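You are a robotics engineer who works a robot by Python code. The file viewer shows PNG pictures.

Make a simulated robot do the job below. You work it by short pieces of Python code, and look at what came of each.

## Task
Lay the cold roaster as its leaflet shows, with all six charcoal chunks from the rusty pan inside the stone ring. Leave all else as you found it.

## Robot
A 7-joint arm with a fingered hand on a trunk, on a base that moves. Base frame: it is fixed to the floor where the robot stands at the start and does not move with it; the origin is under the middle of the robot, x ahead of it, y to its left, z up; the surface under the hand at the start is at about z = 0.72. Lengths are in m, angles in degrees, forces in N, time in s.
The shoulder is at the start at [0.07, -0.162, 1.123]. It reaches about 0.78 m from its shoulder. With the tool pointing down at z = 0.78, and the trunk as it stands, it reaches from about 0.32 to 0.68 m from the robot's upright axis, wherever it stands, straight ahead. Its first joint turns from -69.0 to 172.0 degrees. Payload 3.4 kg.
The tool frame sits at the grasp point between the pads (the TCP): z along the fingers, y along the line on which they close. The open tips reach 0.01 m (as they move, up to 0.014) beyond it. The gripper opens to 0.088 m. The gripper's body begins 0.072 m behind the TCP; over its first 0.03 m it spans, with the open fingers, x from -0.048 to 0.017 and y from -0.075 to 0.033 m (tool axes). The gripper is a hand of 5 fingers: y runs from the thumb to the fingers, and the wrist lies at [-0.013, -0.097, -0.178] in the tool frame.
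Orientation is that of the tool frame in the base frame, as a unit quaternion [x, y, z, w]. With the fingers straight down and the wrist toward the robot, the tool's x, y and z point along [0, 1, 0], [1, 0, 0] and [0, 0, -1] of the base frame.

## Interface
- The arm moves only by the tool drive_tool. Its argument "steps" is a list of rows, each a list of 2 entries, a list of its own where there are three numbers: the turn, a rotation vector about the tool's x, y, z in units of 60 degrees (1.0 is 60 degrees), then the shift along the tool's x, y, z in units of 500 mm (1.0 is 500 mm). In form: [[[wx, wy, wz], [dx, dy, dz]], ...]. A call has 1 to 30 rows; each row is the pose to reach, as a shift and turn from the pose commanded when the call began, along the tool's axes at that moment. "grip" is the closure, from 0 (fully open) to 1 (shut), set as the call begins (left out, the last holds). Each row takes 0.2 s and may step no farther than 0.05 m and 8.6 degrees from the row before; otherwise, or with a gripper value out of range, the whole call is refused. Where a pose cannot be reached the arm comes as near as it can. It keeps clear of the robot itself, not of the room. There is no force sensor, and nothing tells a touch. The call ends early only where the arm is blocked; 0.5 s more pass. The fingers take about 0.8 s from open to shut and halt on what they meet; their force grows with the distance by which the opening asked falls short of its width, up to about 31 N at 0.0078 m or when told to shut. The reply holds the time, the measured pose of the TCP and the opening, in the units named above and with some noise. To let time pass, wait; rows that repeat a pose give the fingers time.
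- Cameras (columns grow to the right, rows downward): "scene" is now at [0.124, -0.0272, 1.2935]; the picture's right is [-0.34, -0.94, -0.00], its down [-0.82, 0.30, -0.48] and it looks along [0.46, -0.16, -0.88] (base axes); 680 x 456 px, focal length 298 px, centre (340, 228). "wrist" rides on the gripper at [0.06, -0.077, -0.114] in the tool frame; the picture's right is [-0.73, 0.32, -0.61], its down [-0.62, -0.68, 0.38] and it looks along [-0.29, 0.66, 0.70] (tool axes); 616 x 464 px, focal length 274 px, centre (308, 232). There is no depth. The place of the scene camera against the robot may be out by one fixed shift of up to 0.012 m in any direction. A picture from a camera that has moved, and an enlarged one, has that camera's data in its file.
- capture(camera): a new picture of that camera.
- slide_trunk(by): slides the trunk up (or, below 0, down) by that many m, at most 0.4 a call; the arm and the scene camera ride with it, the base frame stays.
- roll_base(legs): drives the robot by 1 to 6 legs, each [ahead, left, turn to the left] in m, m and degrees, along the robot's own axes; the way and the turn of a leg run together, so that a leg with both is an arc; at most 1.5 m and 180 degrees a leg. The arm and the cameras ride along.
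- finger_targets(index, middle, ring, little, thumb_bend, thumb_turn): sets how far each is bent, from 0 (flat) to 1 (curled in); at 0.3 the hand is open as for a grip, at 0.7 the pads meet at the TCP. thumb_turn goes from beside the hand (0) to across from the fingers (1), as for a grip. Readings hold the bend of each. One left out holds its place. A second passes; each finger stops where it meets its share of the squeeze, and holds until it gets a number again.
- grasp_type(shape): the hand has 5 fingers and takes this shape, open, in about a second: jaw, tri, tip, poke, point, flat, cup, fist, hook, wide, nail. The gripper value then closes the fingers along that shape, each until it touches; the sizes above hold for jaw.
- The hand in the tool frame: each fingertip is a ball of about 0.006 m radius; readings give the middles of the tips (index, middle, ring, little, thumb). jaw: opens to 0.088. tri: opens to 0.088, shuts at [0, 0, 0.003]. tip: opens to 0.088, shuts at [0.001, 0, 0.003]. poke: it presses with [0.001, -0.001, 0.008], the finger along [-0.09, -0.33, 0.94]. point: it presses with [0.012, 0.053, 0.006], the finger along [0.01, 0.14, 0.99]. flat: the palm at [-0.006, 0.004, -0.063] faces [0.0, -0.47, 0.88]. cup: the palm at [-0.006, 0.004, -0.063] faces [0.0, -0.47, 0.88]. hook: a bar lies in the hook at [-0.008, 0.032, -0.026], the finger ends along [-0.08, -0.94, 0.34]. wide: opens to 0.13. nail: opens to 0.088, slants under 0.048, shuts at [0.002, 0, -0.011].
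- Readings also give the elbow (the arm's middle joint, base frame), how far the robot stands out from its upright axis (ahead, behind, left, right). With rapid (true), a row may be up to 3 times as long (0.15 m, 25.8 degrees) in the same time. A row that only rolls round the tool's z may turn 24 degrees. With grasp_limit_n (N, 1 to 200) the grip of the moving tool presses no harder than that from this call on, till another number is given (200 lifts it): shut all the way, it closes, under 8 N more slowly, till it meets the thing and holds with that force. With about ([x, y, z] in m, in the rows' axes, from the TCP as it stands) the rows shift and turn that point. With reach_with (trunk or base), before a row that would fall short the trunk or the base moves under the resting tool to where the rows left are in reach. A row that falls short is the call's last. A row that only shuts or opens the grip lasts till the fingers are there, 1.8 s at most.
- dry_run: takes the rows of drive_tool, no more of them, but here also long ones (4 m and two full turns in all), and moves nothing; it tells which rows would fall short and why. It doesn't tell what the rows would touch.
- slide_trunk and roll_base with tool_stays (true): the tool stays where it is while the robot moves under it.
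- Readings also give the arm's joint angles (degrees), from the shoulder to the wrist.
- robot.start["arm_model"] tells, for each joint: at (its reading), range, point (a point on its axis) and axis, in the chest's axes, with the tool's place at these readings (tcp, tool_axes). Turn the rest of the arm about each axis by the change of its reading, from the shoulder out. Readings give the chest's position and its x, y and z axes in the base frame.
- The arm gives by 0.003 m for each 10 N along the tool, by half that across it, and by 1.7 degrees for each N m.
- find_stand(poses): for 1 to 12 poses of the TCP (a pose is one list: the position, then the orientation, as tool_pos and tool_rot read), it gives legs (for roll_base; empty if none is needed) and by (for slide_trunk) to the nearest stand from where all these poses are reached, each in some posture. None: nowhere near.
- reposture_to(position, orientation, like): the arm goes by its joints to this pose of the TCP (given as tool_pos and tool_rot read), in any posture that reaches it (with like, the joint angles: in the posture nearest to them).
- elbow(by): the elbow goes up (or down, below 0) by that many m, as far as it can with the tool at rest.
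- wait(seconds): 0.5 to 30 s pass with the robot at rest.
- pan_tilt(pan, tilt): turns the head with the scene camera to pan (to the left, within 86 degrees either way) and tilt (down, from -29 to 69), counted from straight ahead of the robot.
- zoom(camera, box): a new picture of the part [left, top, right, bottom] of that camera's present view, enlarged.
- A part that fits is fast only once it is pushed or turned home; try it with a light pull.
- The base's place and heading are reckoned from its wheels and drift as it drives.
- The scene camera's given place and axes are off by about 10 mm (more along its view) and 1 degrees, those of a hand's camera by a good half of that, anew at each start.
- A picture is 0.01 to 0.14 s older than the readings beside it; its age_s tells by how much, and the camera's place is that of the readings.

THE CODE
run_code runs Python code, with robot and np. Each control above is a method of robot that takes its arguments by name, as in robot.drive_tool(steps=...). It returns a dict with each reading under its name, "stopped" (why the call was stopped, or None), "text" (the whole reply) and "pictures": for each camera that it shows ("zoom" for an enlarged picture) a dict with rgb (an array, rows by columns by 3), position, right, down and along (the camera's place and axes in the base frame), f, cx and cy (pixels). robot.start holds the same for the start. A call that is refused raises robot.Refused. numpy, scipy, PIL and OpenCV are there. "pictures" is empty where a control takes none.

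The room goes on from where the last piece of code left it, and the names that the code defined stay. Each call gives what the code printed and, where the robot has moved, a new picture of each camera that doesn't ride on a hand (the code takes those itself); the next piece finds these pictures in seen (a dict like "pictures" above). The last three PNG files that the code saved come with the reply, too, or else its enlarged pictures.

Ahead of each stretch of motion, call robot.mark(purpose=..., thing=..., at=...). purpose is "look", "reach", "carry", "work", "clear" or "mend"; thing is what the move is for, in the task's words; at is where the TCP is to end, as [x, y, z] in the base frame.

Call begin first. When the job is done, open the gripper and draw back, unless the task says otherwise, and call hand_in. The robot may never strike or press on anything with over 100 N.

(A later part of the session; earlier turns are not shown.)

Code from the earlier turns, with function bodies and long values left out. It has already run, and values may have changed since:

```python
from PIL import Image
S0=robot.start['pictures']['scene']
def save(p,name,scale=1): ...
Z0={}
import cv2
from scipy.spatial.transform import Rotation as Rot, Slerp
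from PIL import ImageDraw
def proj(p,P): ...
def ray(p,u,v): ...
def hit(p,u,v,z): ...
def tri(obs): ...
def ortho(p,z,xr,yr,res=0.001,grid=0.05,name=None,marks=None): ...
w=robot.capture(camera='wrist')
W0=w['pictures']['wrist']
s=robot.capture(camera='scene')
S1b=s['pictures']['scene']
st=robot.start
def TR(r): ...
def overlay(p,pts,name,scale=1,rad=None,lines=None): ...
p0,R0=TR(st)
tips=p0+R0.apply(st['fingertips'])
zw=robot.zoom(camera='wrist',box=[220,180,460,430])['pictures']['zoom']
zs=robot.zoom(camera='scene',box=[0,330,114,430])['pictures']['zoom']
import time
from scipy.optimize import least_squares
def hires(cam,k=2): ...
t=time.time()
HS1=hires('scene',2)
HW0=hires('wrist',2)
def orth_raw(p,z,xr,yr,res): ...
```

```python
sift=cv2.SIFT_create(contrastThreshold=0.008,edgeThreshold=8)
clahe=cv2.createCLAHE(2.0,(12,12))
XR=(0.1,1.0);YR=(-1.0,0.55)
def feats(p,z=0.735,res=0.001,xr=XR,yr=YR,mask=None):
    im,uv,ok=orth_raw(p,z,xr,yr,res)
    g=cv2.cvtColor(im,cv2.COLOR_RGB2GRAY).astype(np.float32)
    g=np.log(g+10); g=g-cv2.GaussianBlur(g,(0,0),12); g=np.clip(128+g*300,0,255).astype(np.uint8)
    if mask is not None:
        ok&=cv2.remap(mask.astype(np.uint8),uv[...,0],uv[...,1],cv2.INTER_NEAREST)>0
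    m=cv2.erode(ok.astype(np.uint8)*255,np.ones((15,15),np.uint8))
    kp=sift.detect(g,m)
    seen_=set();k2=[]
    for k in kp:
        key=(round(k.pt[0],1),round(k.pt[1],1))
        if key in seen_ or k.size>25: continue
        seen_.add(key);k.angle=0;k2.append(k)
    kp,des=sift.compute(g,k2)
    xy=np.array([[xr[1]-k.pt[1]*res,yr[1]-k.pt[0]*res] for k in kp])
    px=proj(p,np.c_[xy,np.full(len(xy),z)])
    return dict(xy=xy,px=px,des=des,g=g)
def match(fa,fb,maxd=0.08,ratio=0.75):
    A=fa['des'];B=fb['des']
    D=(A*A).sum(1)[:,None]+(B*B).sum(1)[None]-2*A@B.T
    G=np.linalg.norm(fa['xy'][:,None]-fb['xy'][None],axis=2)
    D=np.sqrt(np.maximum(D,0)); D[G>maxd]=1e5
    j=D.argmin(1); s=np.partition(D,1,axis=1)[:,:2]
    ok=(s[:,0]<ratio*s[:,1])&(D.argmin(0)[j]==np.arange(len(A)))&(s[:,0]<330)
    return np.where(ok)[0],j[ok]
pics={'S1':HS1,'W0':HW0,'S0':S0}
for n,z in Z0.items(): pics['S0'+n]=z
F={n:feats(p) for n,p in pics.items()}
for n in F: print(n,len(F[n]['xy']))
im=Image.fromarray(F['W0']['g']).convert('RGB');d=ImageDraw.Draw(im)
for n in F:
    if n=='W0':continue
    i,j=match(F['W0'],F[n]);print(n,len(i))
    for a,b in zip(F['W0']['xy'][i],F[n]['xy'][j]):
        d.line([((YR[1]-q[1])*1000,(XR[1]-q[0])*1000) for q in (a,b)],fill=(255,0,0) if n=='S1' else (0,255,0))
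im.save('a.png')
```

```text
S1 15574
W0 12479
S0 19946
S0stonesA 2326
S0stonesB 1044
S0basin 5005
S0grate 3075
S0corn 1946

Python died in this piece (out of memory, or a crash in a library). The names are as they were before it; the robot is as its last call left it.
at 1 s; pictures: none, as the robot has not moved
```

```python
sift=cv2.SIFT_create(contrastThreshold=0.015,edgeThreshold=8)
XR=(0.1,1.0);YR=(-1.0,0.55)
def feats(p,z=0.735,res=0.001,xr=XR,yr=YR,mask=None):
    sift=cv2.SIFT_create(contrastThreshold=0.015,edgeThreshold=8)
    im,uv,ok=orth_raw(p,z,xr,yr,res)
    g=cv2.cvtColor(im,cv2.COLOR_RGB2GRAY).astype(np.float32)
    g=np.log(g+10); g=cv2.GaussianBlur(g,(0,0),0.8)-cv2.GaussianBlur(g,(0,0),12); g=np.clip(128+g*300,0,255).astype(np.uint8)
    if mask is not None:
        ok&=cv2.remap(mask.astype(np.uint8),uv[...,0],uv[...,1],cv2.INTER_NEAREST)>0
    m=cv2.erode(ok.astype(np.uint8)*255,np.ones((15,15),np.uint8))
    kp=sift.detect(g,m)
    seen_=set();k2=[]
    for k in kp:
        key=(round(k.pt[0],1),round(k.pt[1],1))
        if key in seen_ or k.size>25 or k.size<2.5: continue
        seen_.add(key);k.angle=0;k2.append(k)
    kp,des=sift.compute(g,k2)
    xy=np.array([[xr[1]-k.pt[1]*res,yr[1]-k.pt[0]*res] for k in kp])
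    px=proj(p,np.c_[xy,np.full(len(xy),z)])
    return dict(xy=xy,px=px,des=des,g=g)
del sift
def match(fa,fb,maxd=0.08,ratio=0.75):
    B=fb['des'];BB=(B*B).sum(1);I=[];J=[];xb=fb['xy'].astype(np.float32)
    for s0 in range(0,len(fa['des']),400):
        A=fa['des'][s0:s0+400];xa=fa['xy'][s0:s0+400].astype(np.float32)
        D=(A*A).sum(1)[:,None]+BB[None]-2*A@B.T
        G=(xa[:,0:1]-xb[None,:,0])**2+(xa[:,1:2]-xb[None,:,1])**2
        D[G>maxd**2]=1e10
        j=D.argmin(1); s=np.sqrt(np.maximum(np.partition(D,1,axis=1)[:,:2],0))
        ok=(s[:,0]<ratio*s[:,1])&(s[:,0]<330)
        I+=list(np.where(ok)[0]+s0);J+=list(j[ok])
    return np.array(I,int),np.array(J,int)
pics={'S1':HS1,'W0':HW0,'S0':S0}
for n,z in Z0.items(): pics['S0'+n]=z
F={n:feats(p) for n,p in pics.items()}
for n in F: print(n,len(F[n]['xy']))
im=Image.fromarray(F['W0']['g']).convert('RGB');d=ImageDraw.Draw(im)
for n in F:
    if n=='W0':continue
    i,j=match(F['W0'],F[n]);print(n,len(i))
    for a,b in zip(F['W0']['xy'][i],F[n]['xy'][j]):
        d.line([((YR[1]-q[1])*1000,(XR[1]-q[0])*1000) for q in (a,b)],fill=(255,0,0) if n=='S1' else (0,255,0))
im.save('a.png')
```

```text
S1 7523
W0 4723
S0 9921
S0stonesA 1149
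S0stonesB 533
S0basin 2637
S0grate 1975
S0corn 1464
S1 959
S0 928
S0stonesA 435
S0stonesB 248
S0basin 433
S0grate 160
S0corn 59
at 1 s; pictures: a.png
```

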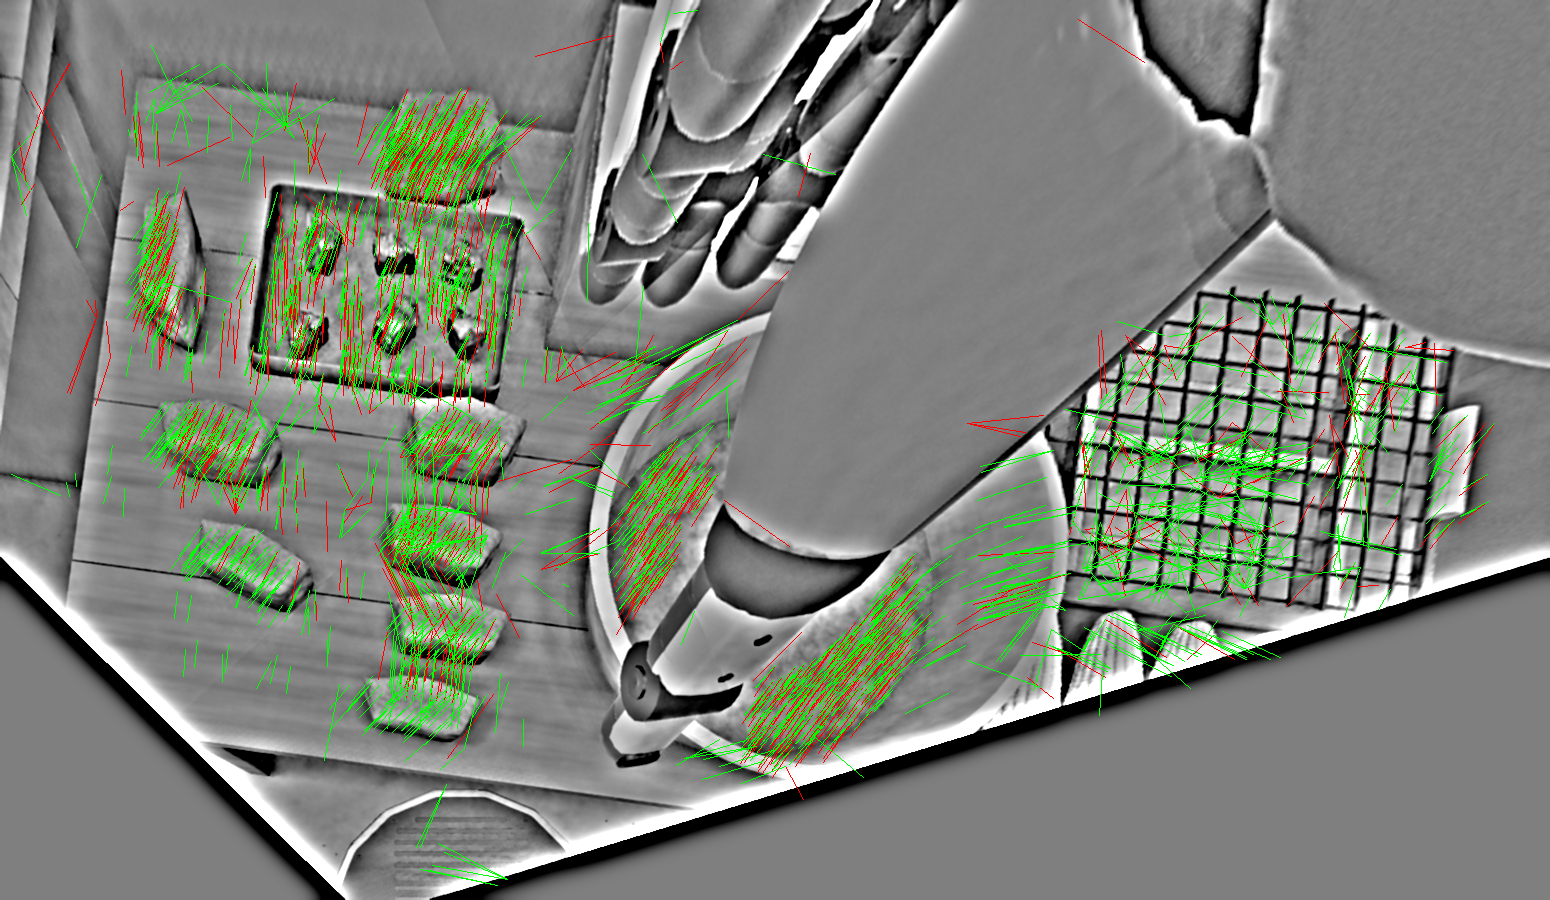

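```python
def camR(p):
    M=np.stack([p['right'],p['down'],p['along']],1); U,_,Vt=np.linalg.svd(M); return U@Vt
def corr(p,x):
    R=camR(p); R2=R@Rot.from_rotvec(x[:3]).as_matrix()
    q=dict(p); q['position']=np.array(p['position'])+R@x[3:6]; q['right'],q['down'],q['along']=R2.T; return q
def nrm(p,px):
    px=np.atleast_2d(px); d=np.c_[(px[:,0]-p['cx'])/p['f'],(px[:,1]-p['cy'])/p['f'],np.ones(len(px))]; return d/np.linalg.norm(d,axis=1,keepdims=True)
def epi_filter(pa,pb,ua,ub,th=0.002):
    a=nrm(pa,ua);b=nrm(pb,ub);a=a[:,:2]/a[:,2:];b=b[:,:2]/b[:,2:]
    if len(a)<12: return np.zeros(len(a),bool)
    E,m=cv2.findEssentialMat(a,b,np.eye(3),cv2.RANSAC,0.9999,th); return m.ravel()>0
view_of={n:('S0' if n.startswith('S0') else n) for n in pics}
tracks={}
for n in F:
    if n in('W0','S0corn','S0grate'):continue
    i,j=match(F['W0'],F[n]); ok=epi_filter(pics['W0'],pics[n],F['W0']['px'][i],F[n]['px'][j],0.0015)
    print(n,ok.sum())
    for a,b in zip(i[ok],j[ok]):
        t=tracks.setdefault(a,{'W0':nrm(pics['W0'],F['W0']['px'][a])[0]}); t[view_of[n]]=nrm(pics[n],F[n]['px'][b])[0]
views=['W0','S0','S1']
T=list(tracks.values())
Dcam=np.array([[t.get(v,[0,0,1]) for v in views] for t in T]);Mk=np.array([[v in t for v in views] for t in T])
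def triang(Rs,Cs,Dcam,Mk):
    D=np.einsum('vij,nvj->nvi',Rs,Dcam)
    Pm=(np.eye(3)-D[...,:,None]*D[...,None,:])*Mk[...,None,None]
    X=np.linalg.solve(Pm.sum(1)+1e-9*np.eye(3),np.einsum('nvij,vj->ni',Pm,Cs)[...,None])[...,0]
    V=X[:,None]-Cs[None]; V/=np.linalg.norm(V,axis=2,keepdims=True)
    return X,(V-D)
tipobs=[('W0',nrm(zw,np.array([[553,148],[610,200],[680,238]])/2),tips[[0,1,2]]),
        ('S1',nrm(zs,np.array([[297,283],[250,405],[80,490]])/1.5),tips[[3,2,1]]),
        ('S0',nrm(S0,np.array([[86,386],[85,430],[32,450]])/2),tips[[3,2,1]])]
def cams(x): return {v:corr(pics[v],x[6*k:6*k+6]) for k,v in enumerate(views)}
planes=[]
def resid(x,ret=False):
    C=cams(x);Rs=np.array([camR(C[v]) for v in views]);Cs=np.array([C[v]['position'] for v in views])
    X,E=triang(Rs,Cs,Dcam,Mk)
    if ret: return X,E
    r=[E[Mk].ravel()/0.0008]
    for v,d,P in tipobs:
        dd=d@camR(C[v]).T; V=P-C[v]['position']; r.append((V-dd*(V*dd).sum(1,keepdims=True)).ravel()/0.002)
    r+= [x[:3]/0.006,x[3:6]/0.004,x[6:9]/0.015,x[9:12]/0.012,x[12:15]/0.015,x[15:18]/0.012]
    for m in planes: r.append((X[m,2]-np.median(X[m,2]))/0.003)
    return np.concatenate(r)
sol=least_squares(resid,np.zeros(18),loss='soft_l1',x_scale=0.01)
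X,E=resid(sol.x,True); print(np.round(sol.x.reshape(3,6)*[57.3,57.3,57.3,1e3,1e3,1e3],2), np.median(np.linalg.norm(E,axis=2)[Mk]))
def plotX(X,name,zr=(0.70,0.83)):
    im=Image.new('RGB',(1550,900));d=ImageDraw.Draw(im)
    for q in X:
        c=cv2.applyColorMap(np.uint8([[np.clip((q[2]-zr[0])/(zr[1]-zr[0]),0,1)*255]]),cv2.COLORMAP_JET)[0,0][::-1]
        u,v=(YR[1]-q[1])*1000,(XR[1]-q[0])*1000; d.ellipse([u-2,v-2,u+2,v+2],fill=tuple(int(a) for a in c))
    im.save(name)
plotX(X,'a.png')
print(np.histogram(X[:,2],bins=np.arange(0.69,0.85,0.005)))
```

```text
S1 717
S0 716
S0stonesA 358
S0stonesB 208
S0basin 291
[[ -0.17  -0.05  -0.06  -1.23   0.35   0.83]
 [  0.81   0.16   0.49   1.95 -11.53  13.22]
 [  0.81   0.12   0.42   1.64 -14.01  15.63]] 0.00016831713425584103
(array([  0,   5,  13,  28, 119,  50,  45,  52,  43,  41,  34,  22, 329,
        76, 319,   7,   0,   1,   1,   2,   2,   1,   0,   2,   0,   3,
         3,   8,   0,   0,   0,   0]), array([0.69 , 0.695, 0.7  , 0.705, 0.71 , 0.715, 0.72 , 0.725, 0.73 ,
       0.735, 0.74 , 0.745, 0.75 , 0.755, 0.76 , 0.765, 0.77 , 0.775,
       0.78 , 0.785, 0.79 , 0.795, 0.8  , 0.805, 0.81 , 0.815, 0.82 ,
       0.825, 0.83 , 0.835, 0.84 , 0.845, 0.85 ]))
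at 1 s; pictures: a.png
```

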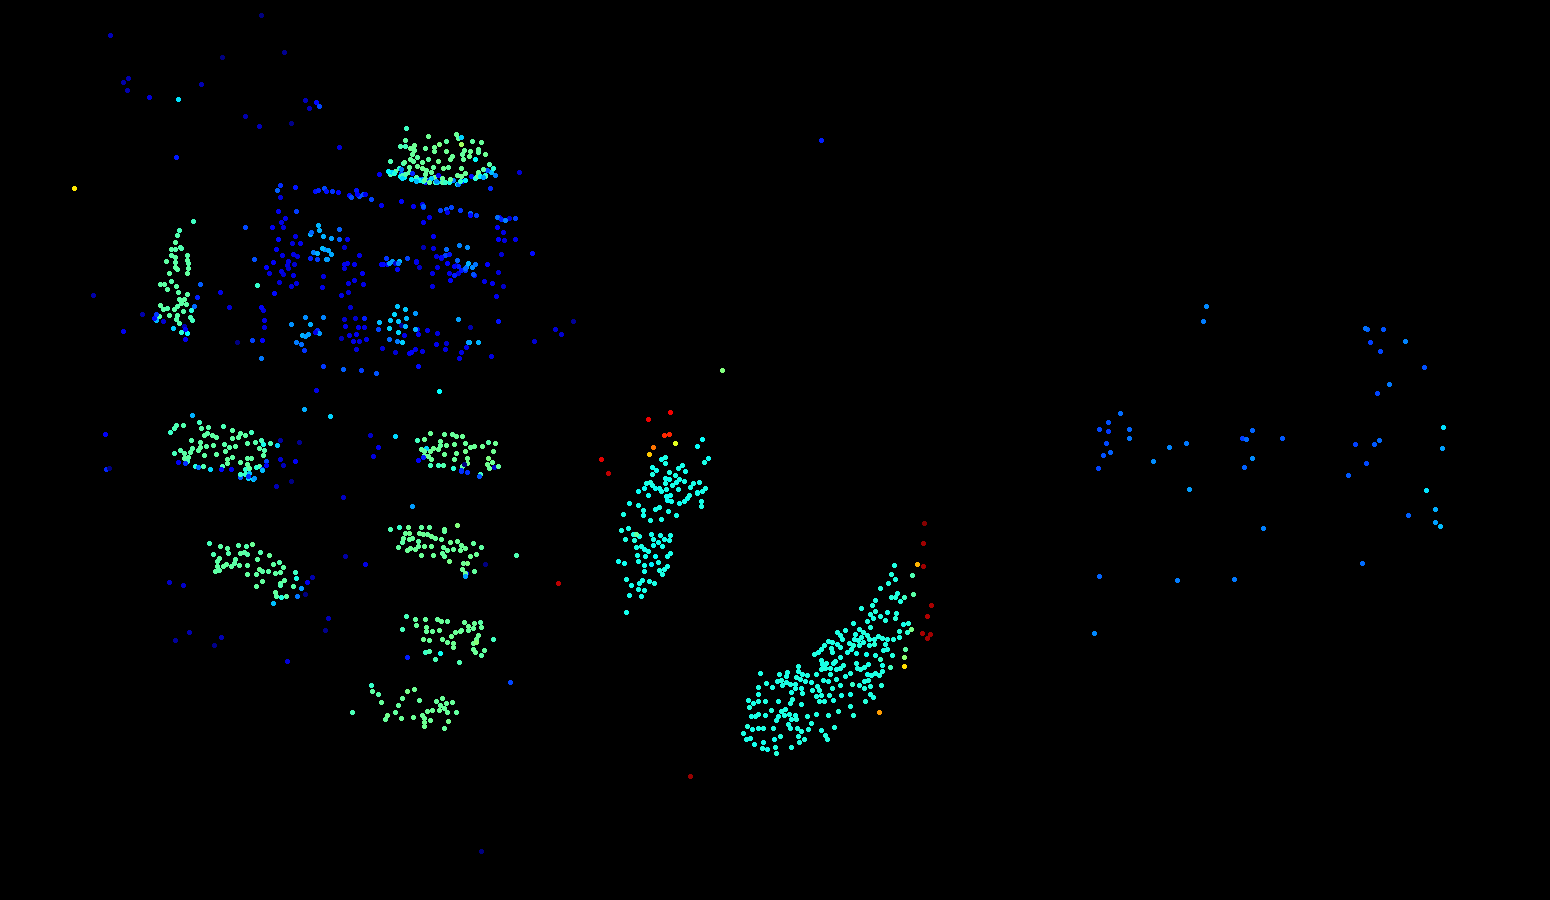

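```python
X,E=resid(sol.x,True)
good=np.linalg.norm(E,axis=2).max(1,where=Mk,initial=0)<0.001
mfloor=good&(np.hypot(X[:,0]-0.40,X[:,1]+0.2)<0.15)&(abs(X[:,2]-0.752)<0.006)
mpan=good&(X[:,0]>0.66)&(X[:,0]<0.78)&(X[:,1]>0.07)&(X[:,1]<0.27)&(abs(X[:,2]-0.712)<0.003)
mtab=good&(X[:,2]<0.7095)&(X[:,2]>0.70)
planes=[mfloor,mpan,mtab]
sol=least_squares(resid,sol.x,loss='soft_l1',x_scale=0.01)
X,E=resid(sol.x,True); print(np.round(sol.x.reshape(3,6)*[57.3,57.3,57.3,1e3,1e3,1e3],2))
for m in planes: print(m.sum(),np.median(X[m,2]),X[m,2].std())
C=cams(sol.x); xs0=sol.x[6:12]; xs1=sol.x[12:18]; xw0=sol.x[:6]
mtop=good&(X[:,1]>0.03)&(X[:,2]>0.755)&(X[:,2]<0.77); zt=np.median(X[mtop,2]); print(zt)
ortho(C['W0'],zt,(0.25,0.9),(0.0,0.45),0.0006,name='a.png')
ortho(corr(Z0['stonesB'],xs0),zt,(0.25,0.6),(0.0,0.45),0.0005,name='b.png')
ortho(corr(Z0['basin'],xs0),np.median(X[mfloor,2]),(0.15,0.7),(-0.5,0.05),0.0006,name='c.png')
```

```text
[[ -0.06  -0.18   0.12  -0.41   0.73   3.38]
 [  0.76  -0.04   0.61  -0.13 -11.44  16.34]
 [  0.76  -0.03   0.6   -0.31 -12.3   18.63]]
272 0.7564376404777458 0.0006658832770557435
56 0.7195781195282145 0.0012355403675390277
33 0.713190194360425 0.002357191524520629
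0.7673306547854476
at 1 s; pictures: a.png, b.png, c.png
```

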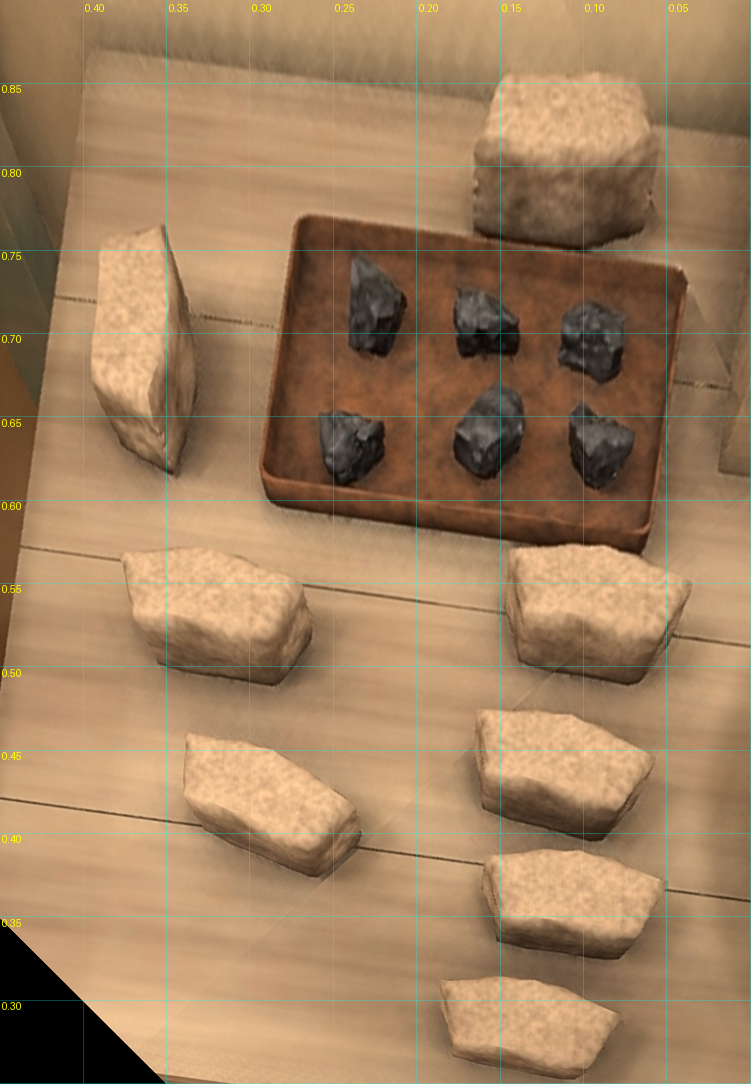

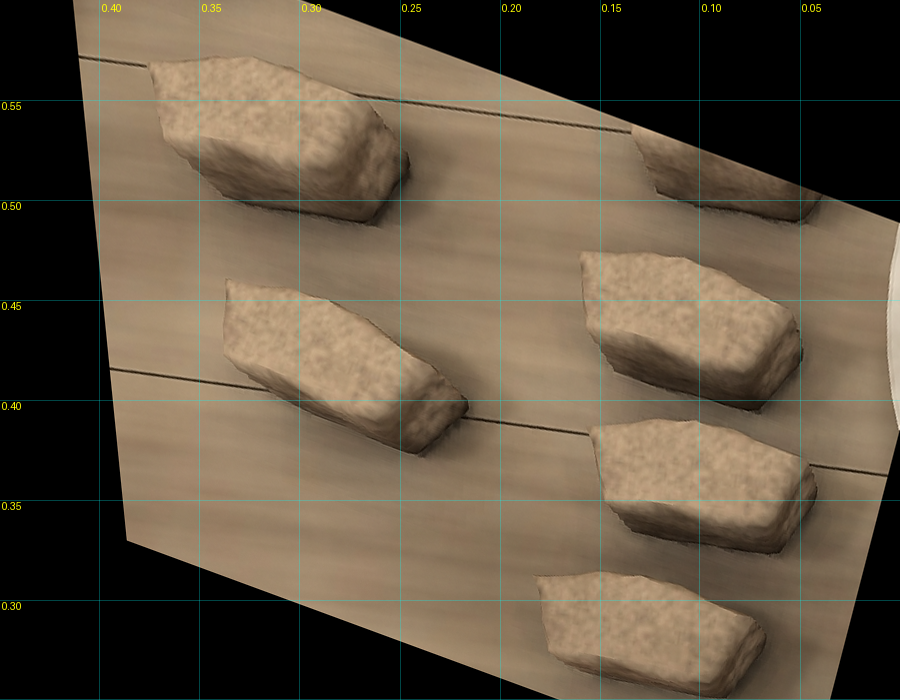

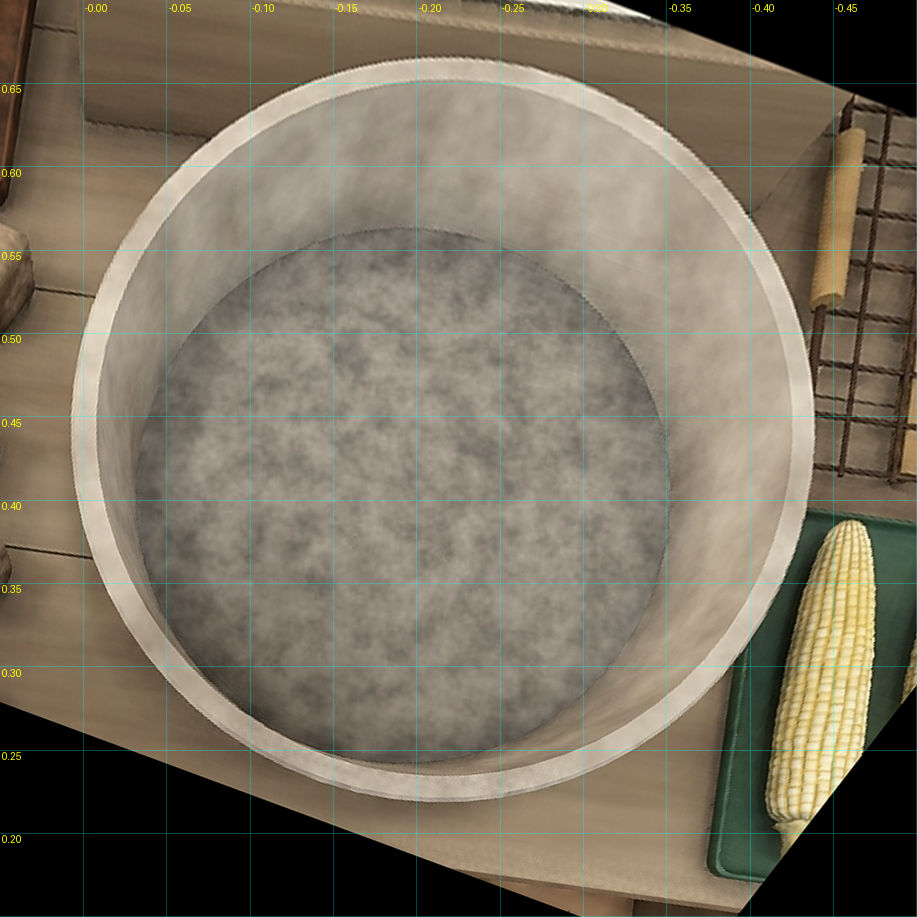

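```python
AM=st['arm_model']
q0=np.array(AM['at']);QL=np.array(AM['range']);AP=np.array(AM['point']);AX=np.array(AM['axis']);AX/=np.linalg.norm(AX,axis=1,keepdims=True)
TCP0=np.array(AM['tcp']);TA0=np.array(AM['tool_axes']).T
def rod(a,t):
    K=np.array([[0,-a[2],a[1]],[a[2],0,-a[0]],[-a[1],a[0],0]]);return np.eye(3)+np.sin(t)*K+(1-np.cos(t))*K@K
def fk(q,full=False):
    R=np.eye(3);t=np.zeros(3);ps=[];ax=[]
    for i in range(7):
        ps.append(R@AP[i]+t);ax.append(R@AX[i])
        Ri=rod(AX[i],np.radians(q[i]-q0[i]));t=t+R@(AP[i]-Ri@AP[i]);R=R@Ri
    if full: return R@TCP0+t,R@TA0,np.array(ps),np.array(ax)
    return R@TCP0+t,R@TA0
def Rz(a): return Rot.from_euler('z',a,degrees=True)
RD=Rot.from_matrix(np.array([[0,1,0],[1,0,0],[0,0,-1.]]).T)
def ori(psi,tilt=0,roll=0):
    # psi: heading of tool y; tilt>0: fingers lean toward +y (wrist drops back); roll about tool y
    return Rz(psi)*RD*Rot.from_euler('x',-tilt,degrees=True)*Rot.from_euler('y',roll,degrees=True)
print(ori(0,20).apply([0,0,1]))
QM=QL.mean(1);QH=(QL[:,1]-QL[:,0])/2
def ik(p,R,q,it=60,null=0.3):
    q=np.array(q,float);Rm=R.as_matrix()
    for k in range(it):
        t,Rc,ps,ax=fk(q,True)
        e=np.r_[p-t,0.3*Rot.from_matrix(Rm@Rc.T).as_rotvec()]
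        J=np.r_[np.cross(ax,t-ps).T,0.3*ax.T]
        Ji=J.T@np.linalg.inv(J@J.T+1e-4*np.eye(6))
        u=(q-QM)/QH; g=-u**5*null*(1 if k<it-10 else 0)
        dq=Ji@e+(np.eye(7)-Ji@J)@g
        dq*=min(1,0.3/max(1e-9,abs(dq).max()))
        q=np.clip(q+np.degrees(dq),QL[:,0],QL[:,1])
    t,Rc=fk(q)
    return q,np.linalg.norm(np.r_[p-t,0.3*Rot.from_matrix(Rm@Rc.T).as_rotvec()])
def tochest(p,R,stand):
    bx,by,h,cz=stand; Ri=Rz(-h)
    return Ri.apply(np.array(p)-[bx,by,cz]),Ri*R
rng=np.random.default_rng(0)
seeds=[q0,[60,40,0,90,0,0,0],[60,70,-60,90,60,-40,0],[30,60,-30,90,90,0,90],[90,30,-80,90,114,-60,100],[30,60,-30,90,-90,0,-90]]
def bestik(p,R,stand):
    pc,Rc=tochest(p,R,stand);out=[]
    for s in seeds:
        q,e=ik(pc,Rc,s,45)
        if e<0.002: out.append((np.minimum(q-QL[:,0],QL[:,1]-q).min(),q))
    out.sort(key=lambda a:-a[0]);return out
BC=np.array([0.4025,-0.1915]);TH0=-6.5
def u2(a): return np.array([np.cos(np.radians(a)),np.sin(np.radians(a))])
print('zero',fk(np.zeros(7),True)[2].round(3))
t=time.time()
for stand in [(0,0,0,1.123),(0,0.15,0,1.123),(0,0.15,0,1.25)]:
    print(stand)
    for k in [1,0,-1,-2,-3,4,3,2]:
        a=TH0+45*k;p=np.r_[BC+0.132*u2(a),0.79]
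        s='%6.1f '%a
        for psi in (a,a+180):
            o=bestik(p,ori(psi),stand); s+=' | '+(('%3.0f '%o[0][0]+str(o[0][1].round())) if o else 'none')
        print(s)
print(time.time()-t)
```

```text
[ 0.34202014  0.         -0.93969262]
zero [[ 0.07  -0.095  0.   ]
 [ 0.07  -0.161  0.   ]
 [ 0.07  -0.161 -0.092]
 [ 0.098 -0.161 -0.309]
 [ 0.07  -0.161 -0.392]
 [ 0.07  -0.161 -0.57 ]
 [ 0.07  -0.161 -0.625]]
(0, 0, 0, 1.123)
  38.5  |  40 [ 69.  49. -93. 103.  55. -41.  28.] | none
  -6.5  |  21 [ 68.  53. -92. 103.  36. -60.  74.] | none
 -51.5  |   4 [  88.   55. -120.  108. -138.   77.  -58.] | none
 -96.5  |   0 [ 105.   48. -146.  115. -112.   81.  -12.] |  23 [ 58.  77. -83.  92. 123. -58. -88.]
-141.5  |   0 [ 102.   48. -142.  120.  -86.   81.   26.] |  12 [   2.   98.  -50.  132. -145.   14. -147.]
 173.5  |   6 [  85.   52. -118.  120.  107.  -75. -114.] | none
 128.5  |  29 [  85.   47. -117.  115.  -66.   49.  101.] |   2 [ 103.   -3. -145.  134. -115.   78.   12.]
  83.5  |  31 [ 59.  47. -80. 108.  84. -50. -30.] |   3 [ 101.   -1. -139.   95.  -77.   78.    2.]
(0, 0.15, 0, 1.123)
  38.5  |  41 [ 55.  64. -73.  94.  83. -40. -14.] |   4 [ 87. -19. 123.  57.  37.  76. -59.]
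  -6.5  |  40 [ 64.  67. -86.  90.  51. -41.  48.] | none
 -51.5  |  18 [ 65.  72. -89.  93.  40. -63.  92.] | none
 -96.5  |  10 [ 60. -13.  86. 100. -70. -56.  14.] |   1 [ 67.  72. -96.  50. -42.  80.  61.]
-141.5  |   9 [102.   0. 138. 107.  26.  25. -84.] |  41 [ 20. 103. -70. 103. -16.  23.  80.]
 173.5  |   5 [-61. 131.   7. 110. -55.  58.  26.] |   4 [-39. 116. -35. 140. 154.  51. -44.]
 128.5  |  10 [  70.   70.  -97.  108.  114.  -71. -102.] | none
  83.5  |  35 [  82.   65. -112.  101.  -60.   42.  110.] |   2 [ 103.   25. -143.  108.  -96.   79.   -3.]
(0, 0.15, 0, 1.25)
  38.5  |  51 [ 40.  52. -69.  73.  88. -30. -33.] | none
  -6.5  |  54 [ 54.  54. -93.  69.  40. -23.  58.] | none
 -51.5  |  31 [ 46.  58. -82.  72.  29. -50.  97.] | none
 -96.5  |  14 [ 42.  -9.  81.  80. -64. -50.  35.] | none
-141.5  |  17 [ 73.  -4. 130.  87.  58.  33. -94.] |  59 [ 28.  83. -88.  83.   1.  22.  56.]
 173.5  |   6 [  60.   62. -109.   91.   97.  -75. -148.] |  26 [ -1.  81. -67. 118. -22. -42. 109.]
 128.5  |  21 [  55.   58. -100.   88.  -67.   60.   64.] |   9 [-20.  -6.   7. 120. -29. -72.  44.]
  83.5  |  45 [  58.   54. -101.   81.  -55.   36.   92.] |   3 [  78.   24. -135.   89. -109.   78.   -5.]
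14.055552959442139
at 1 s; pictures: none, as the robot has not moved
```

```python
def pose(p,R): return [float(a) for a in p]+[float(a) for a in R.as_quat()]
STN=dict(A=(0.288,0.133,-10.3),B=(0.366,0.106,-7.7),C=(0.447,0.113,-15.7),D=(0.549,0.092,-10.5),E=(0.427,0.292,-21.9),F=(0.546,0.325,-9.7),G=(0.711,0.369,-86.5),H=(0.825,0.112,177))
def slot(a,z=0.795): return np.r_[BC+0.132*u2(a),z]
def fs(P):
    try:
        r=robot.find_stand(poses=P); return r['text']
    except robot.Refused as e: return 'refused '+str(e)
PH=pose([0.825,0.112,0.75],ori(-3));PG=pose([0.711,0.369,0.75],ori(93.5))
print('H',fs([PH]));print('G',fs([PG]));print('GH',fs([PG,PH]))
print('GH+slots',fs([PG,PH,pose(slot(-96.5),ori(83.5)),pose(slot(-141.5),ori(38.5))]))
print('GH+slots',fs([PG,PH,pose(slot(173.5),ori(-6.5)),pose(slot(-141.5),ori(38.5))]))
P=[pose([*STN[k][:2],0.75],ori(STN[k][2])) for k in 'ABCDEF']+[pose(slot(a),ori(a)) for a in (38.5,-6.5,-51.5,83.5,128.5)]
print('AF',fs(P))
print('AF',fs(P+[pose(slot(-96.5),ori(-96.5))]))
print('AF',fs(P+[pose(slot(173.5),ori(173.5))]))
print('coal',fs([pose([0.75,0.23,0.73],ori(20)),pose([0.67,0.09,0.73],ori(20)),pose([*BC,0.77],ori(20))]))
```

```text
H legs: [[0.15, 0.15, 0.0], [0.0, 0.0, 30.0]]
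by: -0.1
G legs: [[0.15, 0.15, 0.0], [0.0, 0.0, 30.0]]
by: -0.1
GH legs: [[0.15, 0.15, 0.0], [0.0, 0.0, 30.0]]
by: -0.1
GH+slots legs: [[0.15, 0.15, 0.0], [0.0, 0.0, 30.0]]
by: -0.1
GH+slots legs: [[0.075, 0.225, 0.0], [0.0, 0.0, 30.0]]
by: -0.2
AF legs: [[0.075, 0.225, 0.0], [0.0, 0.0, 15.0]]
by: 0.1
AF legs: [[0.075, 0.225, 0.0], [0.0, 0.0, 15.0]]
by: 0.1
AF legs: [[0.075, 0.225, 0.0], [0.0, 0.0, 15.0]]
by: 0.1
coal legs: [[0.15, 0.15, 0.0], [0.0, 0.0, 15.0]]
by: -0.1
at 1 s; pictures: scene
```

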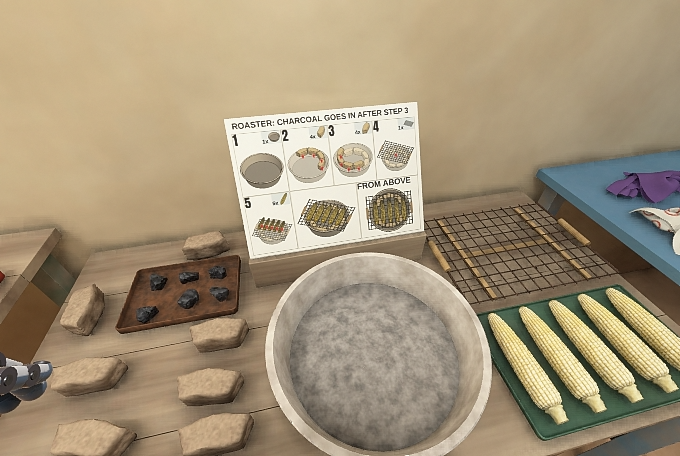

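```python
for x in (0.9,1.0,1.15): print(x,fs([pose([x,-0.1,0.8],ori(0))]))
c0=C['S0']
print('edge',[hit(c0,u,v,0.713).round(3) for u,v in [(2,431),(215,383),(500,316),(580,296)]])
ortho(c0,0.713,(-0.05,0.6),(-0.7,0.55),0.001,name='a.png')
ortho(C['W0'],0.2,(-0.1,0.7),(-0.4,0.9),0.001,name='b.png')
```

```text
0.9 legs: [[0.225, 0.075, 0.0]]
by: -0.1
1.0 legs: None
by: None
1.15 legs: None
by: None
edge [array([0.286, 0.494, 0.713]), array([0.237, 0.163, 0.713]), array([ 0.164, -0.359,  0.713]), array([ 0.142, -0.528,  0.713])]
at 1 s; pictures: scene, a.png, b.png
```

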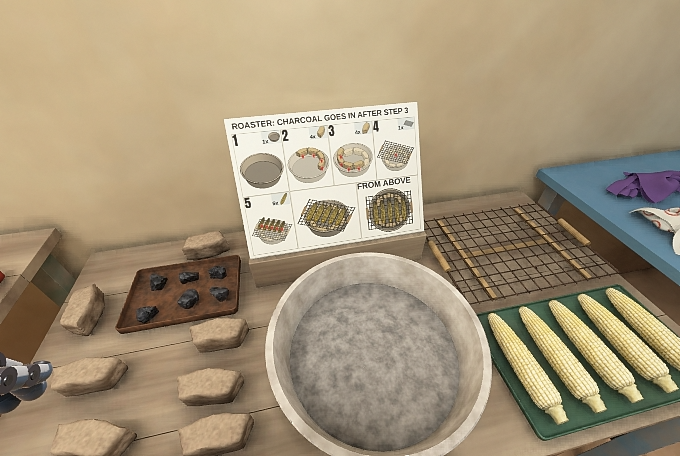

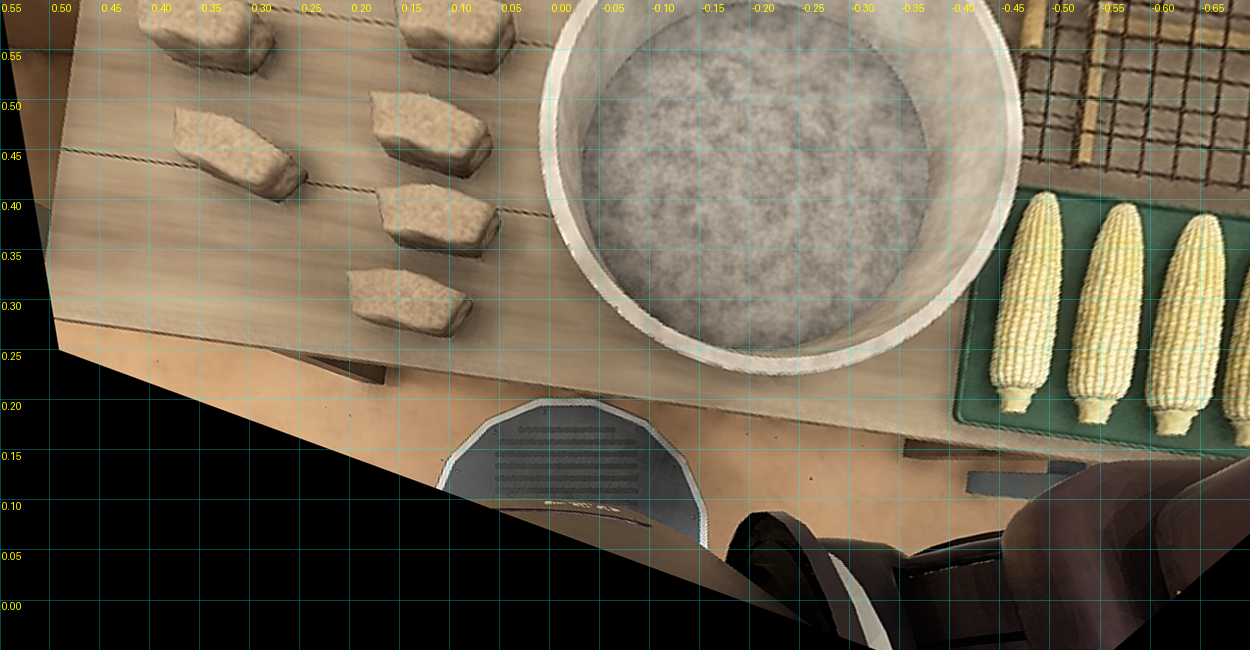

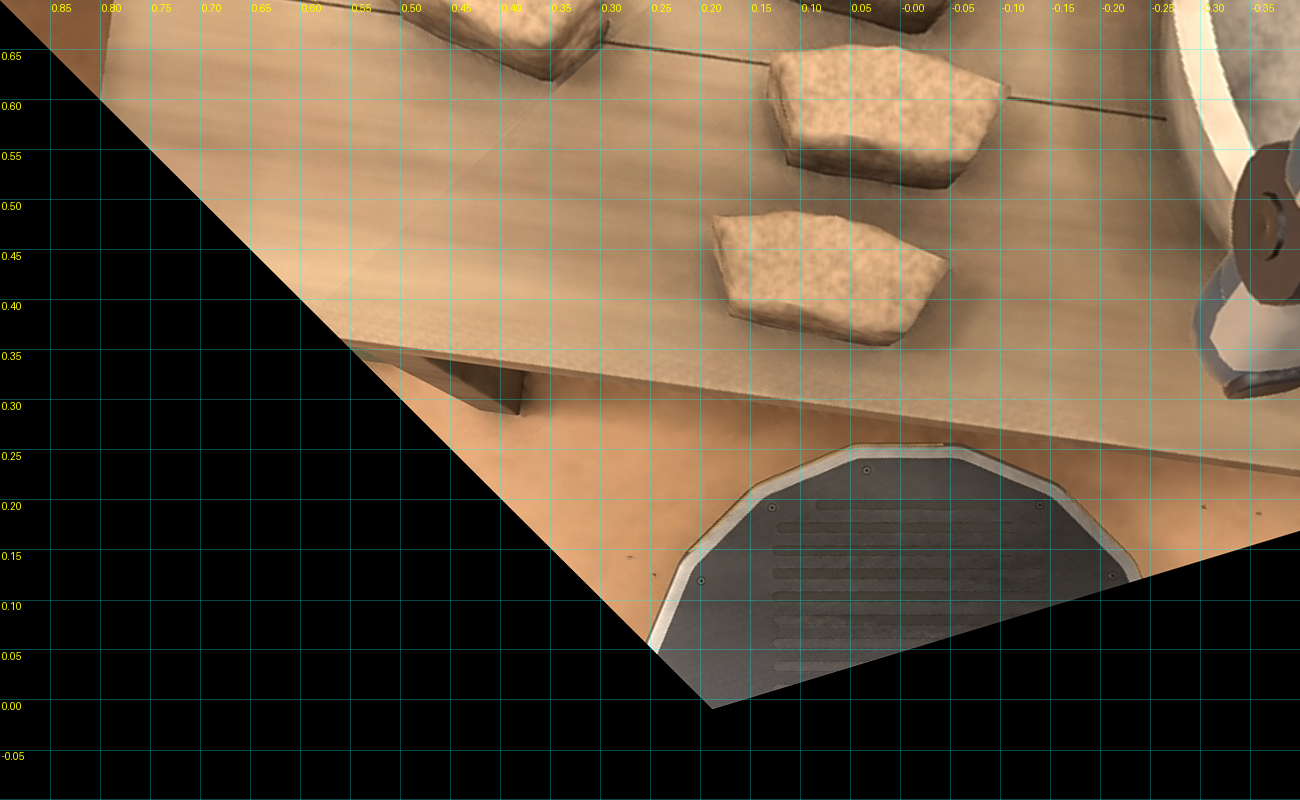

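```python
print('range test',fs([pose([-0.2,-1.2,0.8],ori(-90))]),fs([pose([0.3,1.1,1.1],ori(90))]))
tz,Rzero,psz,axz=fk(np.zeros(7),True);print(axz.round(3),tz.round(3),Rzero.round(3))
SH=np.array([0.0699,-0.1611,0]);WT=np.array([-0.013,-0.097,-0.178])
Wz=psz[5];WT=Rzero.T@(Wz-tz);print(WT)
q4s=np.linspace(2,144,600)
Wq=np.array([psz[3]+rod(axz[3],np.radians(a))@(Wz-psz[3])-SH for a in q4s]);Dq=np.linalg.norm(Wq,axis=1)
print(Dq.max(),q4s[Dq.argmax()],Dq.min())
```

```text
range test legs: [[-0.15, -0.525, 0.0]]
by: 0.0 legs: [[0.0, 0.825, 0.0]]
by: 0.0
[[ 0. -1.  0.]
 [-1.  0. -0.]
 [ 0. -0. -1.]
 [ 0. -1.  0.]
 [ 0. -0. -1.]
 [ 0. -1.  0.]
 [ 0. -0. -1.]] [ 0.04  -0.149 -0.77 ] [[-0.     0.799 -0.602]
 [ 1.    -0.    -0.   ]
 [-0.    -0.602 -0.799]]
[-0.01253174 -0.09682335 -0.17778232]
0.5727189530212804 11.482470784641068 0.23463852775318209
at 1 s; pictures: scene
```

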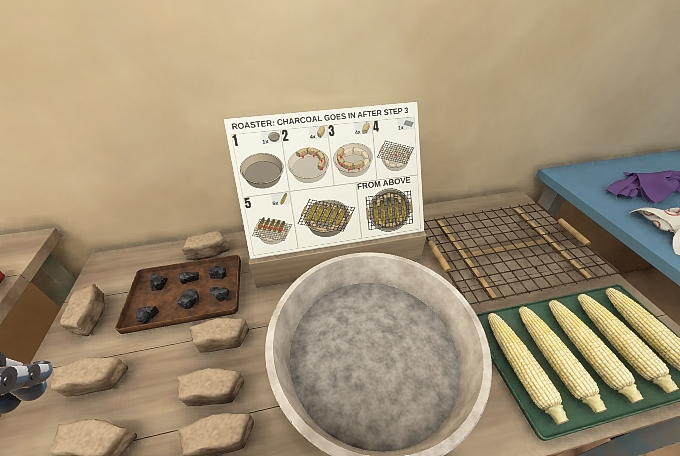

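```python
i0=Dq.argmax()
SW=np.radians(np.arange(-180,180,3.))
def aik(p,R,stand,flip=False):
    pc,Rc=tochest(p,R,stand);Rm=Rc.as_matrix()
    W=pc+Rm@WT-SH;d=np.linalg.norm(W)
    if d>Dq[i0] or d<Dq[-1]: return None
    q4=np.interp(-d,-Dq[i0:],q4s[i0:]);R4=rod(axz[3],np.radians(q4))
    w0=psz[3]+R4@(Wz-psz[3])-SH
    Ra=Rot.align_vectors([W/d],[w0/np.linalg.norm(w0)])[0]
    Rs=Rot.from_rotvec(SW[:,None]*W/d)*Ra
    e=-Rs.as_euler('YXZ',degrees=True)
    M=(Rot.from_matrix(R4).inv()*Rs.inv()*Rc*Rot.from_matrix(Rzero).inv())
    f=-M.as_euler('ZYZ',degrees=True)   # f1<=0
    if flip: f=np.c_[f[:,0]+180,-f[:,1],f[:,2]+180]
    e2=np.c_[e[:,0]+180,180-e[:,1],e[:,2]+180]
    Q=np.r_[np.c_[e,np.full(len(e),q4),f],np.c_[e2,np.full(len(e),q4),f]]
    Q=(Q+180)%360-180
    el=np.tile(SH+Rs.apply(psz[3]-SH),(2,1))
    m=np.minimum(Q-QL[:,0],QL[:,1]-Q).min(1)
    return Q,m,el,d
import warnings;warnings.filterwarnings('ignore')
def marg(p,R,stand,ret=False,flip=False):
    o=aik(p,R,stand,flip)
    if o is None: return (-99,None) if ret else -99
    Q,m,el,d=o; m=np.where((Q[:,1]>10)&(Q[:,1]<88)&(Q[:,2]<20),m,-90); k=m.argmax()
    mm=min(m[k],(0.5727-d)*1000)
    return (mm,Q[k]) if ret else mm
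print(marg(slot(38.5,0.79),ori(38.5),(0,0,0,1.123),True))
TH0=-8
tasks={k:(np.r_[STN[k][:2],0.75],ori(STN[k][2])) for k in 'ABCDEF'}
tasks['At']=(np.r_[STN['A'][:2],0.75],ori(170));tasks['Bt']=(np.r_[STN['B'][:2],0.75],ori(172))
tasks['G']=(np.r_[STN['G'][:2],0.75],ori(93.5));tasks['H']=(np.r_[STN['H'][:2],0.75],ori(-3))
for a in (37,-8,-53,-98,-143,172,127,82): tasks['f%d'%a]=(slot(a),ori(a))
for a in (-98,-143,172): tasks['t%d'%a]=(slot(a),ori(a+180))
tasks['c1']=(np.array([0.755,0.235,0.735]),ori(20));tasks['c2']=(np.array([0.67,0.085,0.735]),ori(20));tasks['cc']=(np.r_[BC,0.77],ori(30))
print(' '*27+' '.join('%5s'%k for k in tasks))
for s in [(0,0,0,1.123),(0,0,0,1.25),(0,0,0,1.35),(0,0.15,0,1.25),(0.075,0.225,15,1.22),(0.075,0.15,0,1.25),(0.075,0.15,0,1.33),(0.15,0.15,30,1.02),(0.15,0.15,30,1.15),(0.15,0.15,30,1.3),(0.15,0.15,0,1.3),(0.17,0.16,15,1.1),(0.17,0.16,15,1.25),(0.17,0.16,15,1.35),(0.1,0.2,30,1.05),(0.1,0.2,30,1.3)]:
    print('%-26s'%str(s),' '.join('%5.0f'%marg(*v,s) for v in tasks.values()))
```

```text
(np.float64(40.643410019266184), array([  77.37301785,   48.07448095, -104.26464014,  103.35658998,
         54.4919611 ,  -35.90465913,   33.95371911]))
                               A     B     C     D     E     F    At    Bt     G     H   f37   f-8  f-53  f-98 f-143  f172  f127   f82  t-98 t-143  t172    c1    c2    cc
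(0, 0, 0, 1.123)             -90   -90   -90   -90   -99   -99   -90   -90   -99   -99    40    28    10    -1     2    15    29    35    28   -90   -99   -99   -99    20
(0, 0, 0, 1.25)              -90   -90   -90   -90   -99   -99   -90   -99   -99   -99    53    37    18     3     9    20    35    49    32    31    14   -99   -99    42
(0, 0, 0, 1.35)              -90   -90   -99   -99   -99   -99   -99   -99   -99   -99    45    45    27    10    10    23    37    52    18    54    38   -99   -99    67
(0, 0.15, 0, 1.25)            10    13    14    31   -90   -99    23    13   -99   -99    59    55    35    17    -4    15    28    43   -99    34    24   -99   -99    60
(0.075, 0.225, 15, 1.22)      14    16    11    19   -15    10    29    24   -99   -99    36    59    24     1   -90   -90    11    25   -99   -30   -90   -99    59    -2
(0.075, 0.15, 0, 1.25)        14    16     7    20   -90   -90    26    22   -99   -99    52    52    31    15     1    17    32    46    12    12    20   -99    17    48
(0.075, 0.15, 0, 1.33)        23    29    20    31   -90   -99    27    21   -99   -99    68    61    39    20     1    24    38    48   -99    33    39   -99   -99    59
(0.15, 0.15, 30, 1.02)       -99   -99   -99   -99   -90    -1   -99   -99    39    26   -90   -90   -90   -90   -90   -90   -99   -90   -90   -90   -83    30    18   -90
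(0.15, 0.15, 30, 1.15)        -0   -99    -8    -4   -38    -4     5    12    31    37   -90   -90   -90   -90   -90   -90   -90   -90   -90   -10   -13    38    34   -90
(0.15, 0.15, 30, 1.3)         13    23    17    25   -20     3    39    38   -99   -99    19    13     7    21    30    29    23    25   -99    -4     8    13    52     4
(0.15, 0.15, 0, 1.3)          26    29    16    22   -90   -90    27    26   -99   -99    49    52    32    14     9    26    40    44    16    12    29   -99    39    39
(0.17, 0.16, 15, 1.1)        -99   -99   -99    -4   -90   -90   -99     7   -90    33   -90   -90   -90   -90   -90   -90   -90   -90   -90   -90   -90    34    29   -90
(0.17, 0.16, 15, 1.25)        17    22    12    16   -90   -90    29    29   -99    14    35    15     7    -1    -4     7    27    28    10     4     9    31    45    14
(0.17, 0.16, 15, 1.35)        24    31    26    33   -90   -90    35    34   -99   -99    41    46    37    22    18    29    46    43   -99    11    19   -99    40    22
(0.1, 0.2, 30, 1.05)         -99   -99   -99     1   -15     6   -99     4    32    37   -90   -90   -90   -90   -90   -90   -90   -90   -90   -90   -90    38    33   -90
(0.1, 0.2, 30, 1.3)           20    25    25    31    -6    14    40    37   -99   -99    17    17    14    10     4     7    14    15   -99    10     2   -99    53     8
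at 1 s; pictures: none, as the robot has not moved
```

```python
def marg(p,R,stand,ret=False,flip=False):
    o=aik(p,R,stand,flip)
    if o is None: return (-99,None) if ret else -99
    Q,m,el,d=o; m=np.where((Q[:,2]<20)&(Q[:,0]>-10),m,-90); k=m.argmax()
    mm=min(m[k],(0.5727-d)*1000)
    return (mm,Q[k]) if ret else mm
print(' '*27+' '.join('%5s'%k for k in tasks))
for s in [(0,0,0,1.123),(0,0,0,1.25),(0,0.15,0,1.25),(0.075,0.225,15,1.22),(0.075,0.15,0,1.25),(0.075,0.15,0,1.33),(0.1,0.2,0,1.28),(0.15,0.15,30,1.02),(0.15,0.15,30,1.15),(0.15,0.15,30,1.3),(0.15,0.15,0,1.2),(0.15,0.15,0,1.3),(0.17,0.16,0,1.15),(0.17,0.16,10,1.15),(0.17,0.16,10,1.25),(0.17,0.16,10,1.33),(0.17,0.16,20,1.15),(0.17,0.16,20,1.25),(0.17,0.16,20,1.33),(0.1,0.2,30,1.05),(0.1,0.2,30,1.3)]:
    print('%-26s'%str(s),' '.join('%5.0f'%marg(*v,s) for v in tasks.values()))
for k,v in tasks.items():
    m,q=marg(*v,(0.15,0.15,10,1.28),True); print(k,round(m),None if q is None else q.round())
```

```text
A     B     C     D     E     F    At    Bt     G     H   f37   f-8  f-53  f-98 f-143  f172  f127   f82  t-98 t-143  t172    c1    c2    cc
(0, 0, 0, 1.123)              -5     5     9    18   -99   -99    17    13   -99   -99    40    28    10    -1     2    15    29    35    28    11   -99   -99   -99    20
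(0, 0, 0, 1.25)                6    11    11    10   -99   -99    12   -99   -99   -99    53    37    18     3     9    20    35    49    32    31    10   -99   -99    42
(0, 0.15, 0, 1.25)             4    16    17    31     6   -99    23    16   -99   -99    59    55    35    17    -4    15    28    43   -99     9    24   -99   -99    60
(0.075, 0.225, 15, 1.22)     -12     1     2    19     1    13    29    24   -99   -99     1    59     5    26     2    13    28    16   -99    11     9   -99    59    10
(0.075, 0.15, 0, 1.25)        -4     7    14    20     3     3    26    22   -99   -99    52    52    31    15     1    17    32    46    12     2    20   -99    17    48
(0.075, 0.15, 0, 1.33)        11    22    25    32     6   -99    27    23   -99   -99    68    61    39    20     1    24    38    48   -99    13    36   -99   -99    59
(0.1, 0.2, 0, 1.28)            2    13    16    27    10    14    26    24   -99   -99    60    63    41    23     0    21    33    46   -99    15    31   -99    20    16
(0.15, 0.15, 30, 1.02)       -99   -99   -99   -99    -0     9   -99   -99    39    26     9     9    11    11     5     1   -99     2     2     4   -10    30    18     5
(0.15, 0.15, 30, 1.15)       -17   -99   -17    -5     2     6     5    12    31    37    20    25    22    17    18    13    12    15     8    -4   -15    38    34     8
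(0.15, 0.15, 30, 1.3)        -19    -9    -4    13    -1    14    39    38   -99   -99    15     3     7    21    30    29    10    25   -99    -7   -14    13    52     3
(0.15, 0.15, 0, 1.2)         -20    -9    -7    13    -7     4    25    25   -99   -99    29    33    25     6    -0    12    20    24    13    11    11     3    42    19
(0.15, 0.15, 0, 1.3)          -4     9    12    26     6     4    27    26   -99   -99    49    52    32    14     9    26    40    44    16    -1    22   -99    39    19
(0.17, 0.16, 0, 1.15)        -23   -19    -9     3    -9     2    14    23   -99    26    20    24    24    11     3    10    10    14    16    19     5    28    36    23
(0.17, 0.16, 10, 1.15)       -21   -22   -12    -2    -6     6    10    18   -99    37    18    22    23    15    10    10     9    13    15    10     7    39    35    15
(0.17, 0.16, 10, 1.25)       -20    -8    -4    11    -4     8    29    28   -99     3    35    39    28    -3    10    27    27    30     1     3     4    19    45    16
(0.17, 0.16, 10, 1.33)        -7     6    10    29     9    13    32    31   -99   -99    53    56    31     5    16    32    45    48   -99    -1    10   -99    48     8
(0.17, 0.16, 20, 1.15)       -20   -24   -16    -5    -1     6     6    13    25    36    18    23    24    19    16    11    10    13    12     5   -10    36    34    11
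(0.17, 0.16, 20, 1.25)       -23   -14    -9     7    -5     8    27    31   -99    25    -3    21     7    -1    -3   -11     4     9    -0     3   -10    43    44    11
(0.17, 0.16, 20, 1.33)       -12    -0     5    22     6    15    37    35   -99   -99    22    18     5    12    23    30    36    20   -99    -4    -2   -99    56     5
(0.1, 0.2, 30, 1.05)         -99   -99   -99     1     2     6   -99     4    32    37    19    19    19    17    11     9    15    15    -8     9    -6    38    33    17
(0.1, 0.2, 30, 1.3)          -13     1     5    23     2    18    40    37   -99   -99    -0     7    11    10     1    -1    -3     1   -99     0    -4   -99    53     0
A -13 [ -8.  26. -86. 108. -42. -94. 109.]
B 0 [-10.  32. -70. 112. -36. -81.  97.]
C 2 [ -8.  24. -53. 107. -30. -79.  87.]
D 21 [-10.   7. -19.  98. -23. -60.  49.]
E 3 [ -9. -15. -46.  78. -54. -78.  86.]
F 10 [ 15. -13. -51.  61. -33. -71.  80.]
At 30 [  44.   28. -116.  104.   73.  -51.  -82.]
Bt 28 [  53.   30. -119.   96.   90.  -51. -102.]
G -99 None
H -99 None
f37 42 [  39.   77. -104.  102.  -48.  -13.  116.]
f-8 46 [ 26.  79. -91.  98. -19. -31. 123.]
f-53 32 [  1.  81. -66.  98.   4. -49. 139.]
f-98 7 [ -4.  83. -66. 101.  28. -62. 165.]
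f-143 13 [  51.   81. -131.  106.   57.  -57. -159.]
f172 31 [  28.   80. -103.  110.   81.  -50. -136.]
f127 34 [  36.   78. -108.  110.  105.  -29. -114.]
f82 37 [ 25.  77. -90. 107. 121. -11. -92.]
t-98 3 [  39.   75. -133.   50. -158.  -64. -169.]
t-143 3 [  31.   82. -142.   85. -103.  -56.  169.]
t172 9 [  -9.   77. -101.  114.  -57.  -72.  150.]
c1 -99 None
c2 51 [ 45.  35. -94.  70.  11. -30.  76.]
cc 16 [ -1.  81. -82.  96. -90. -28. 156.]
at 1 s; pictures: none, as the robot has not moved
```

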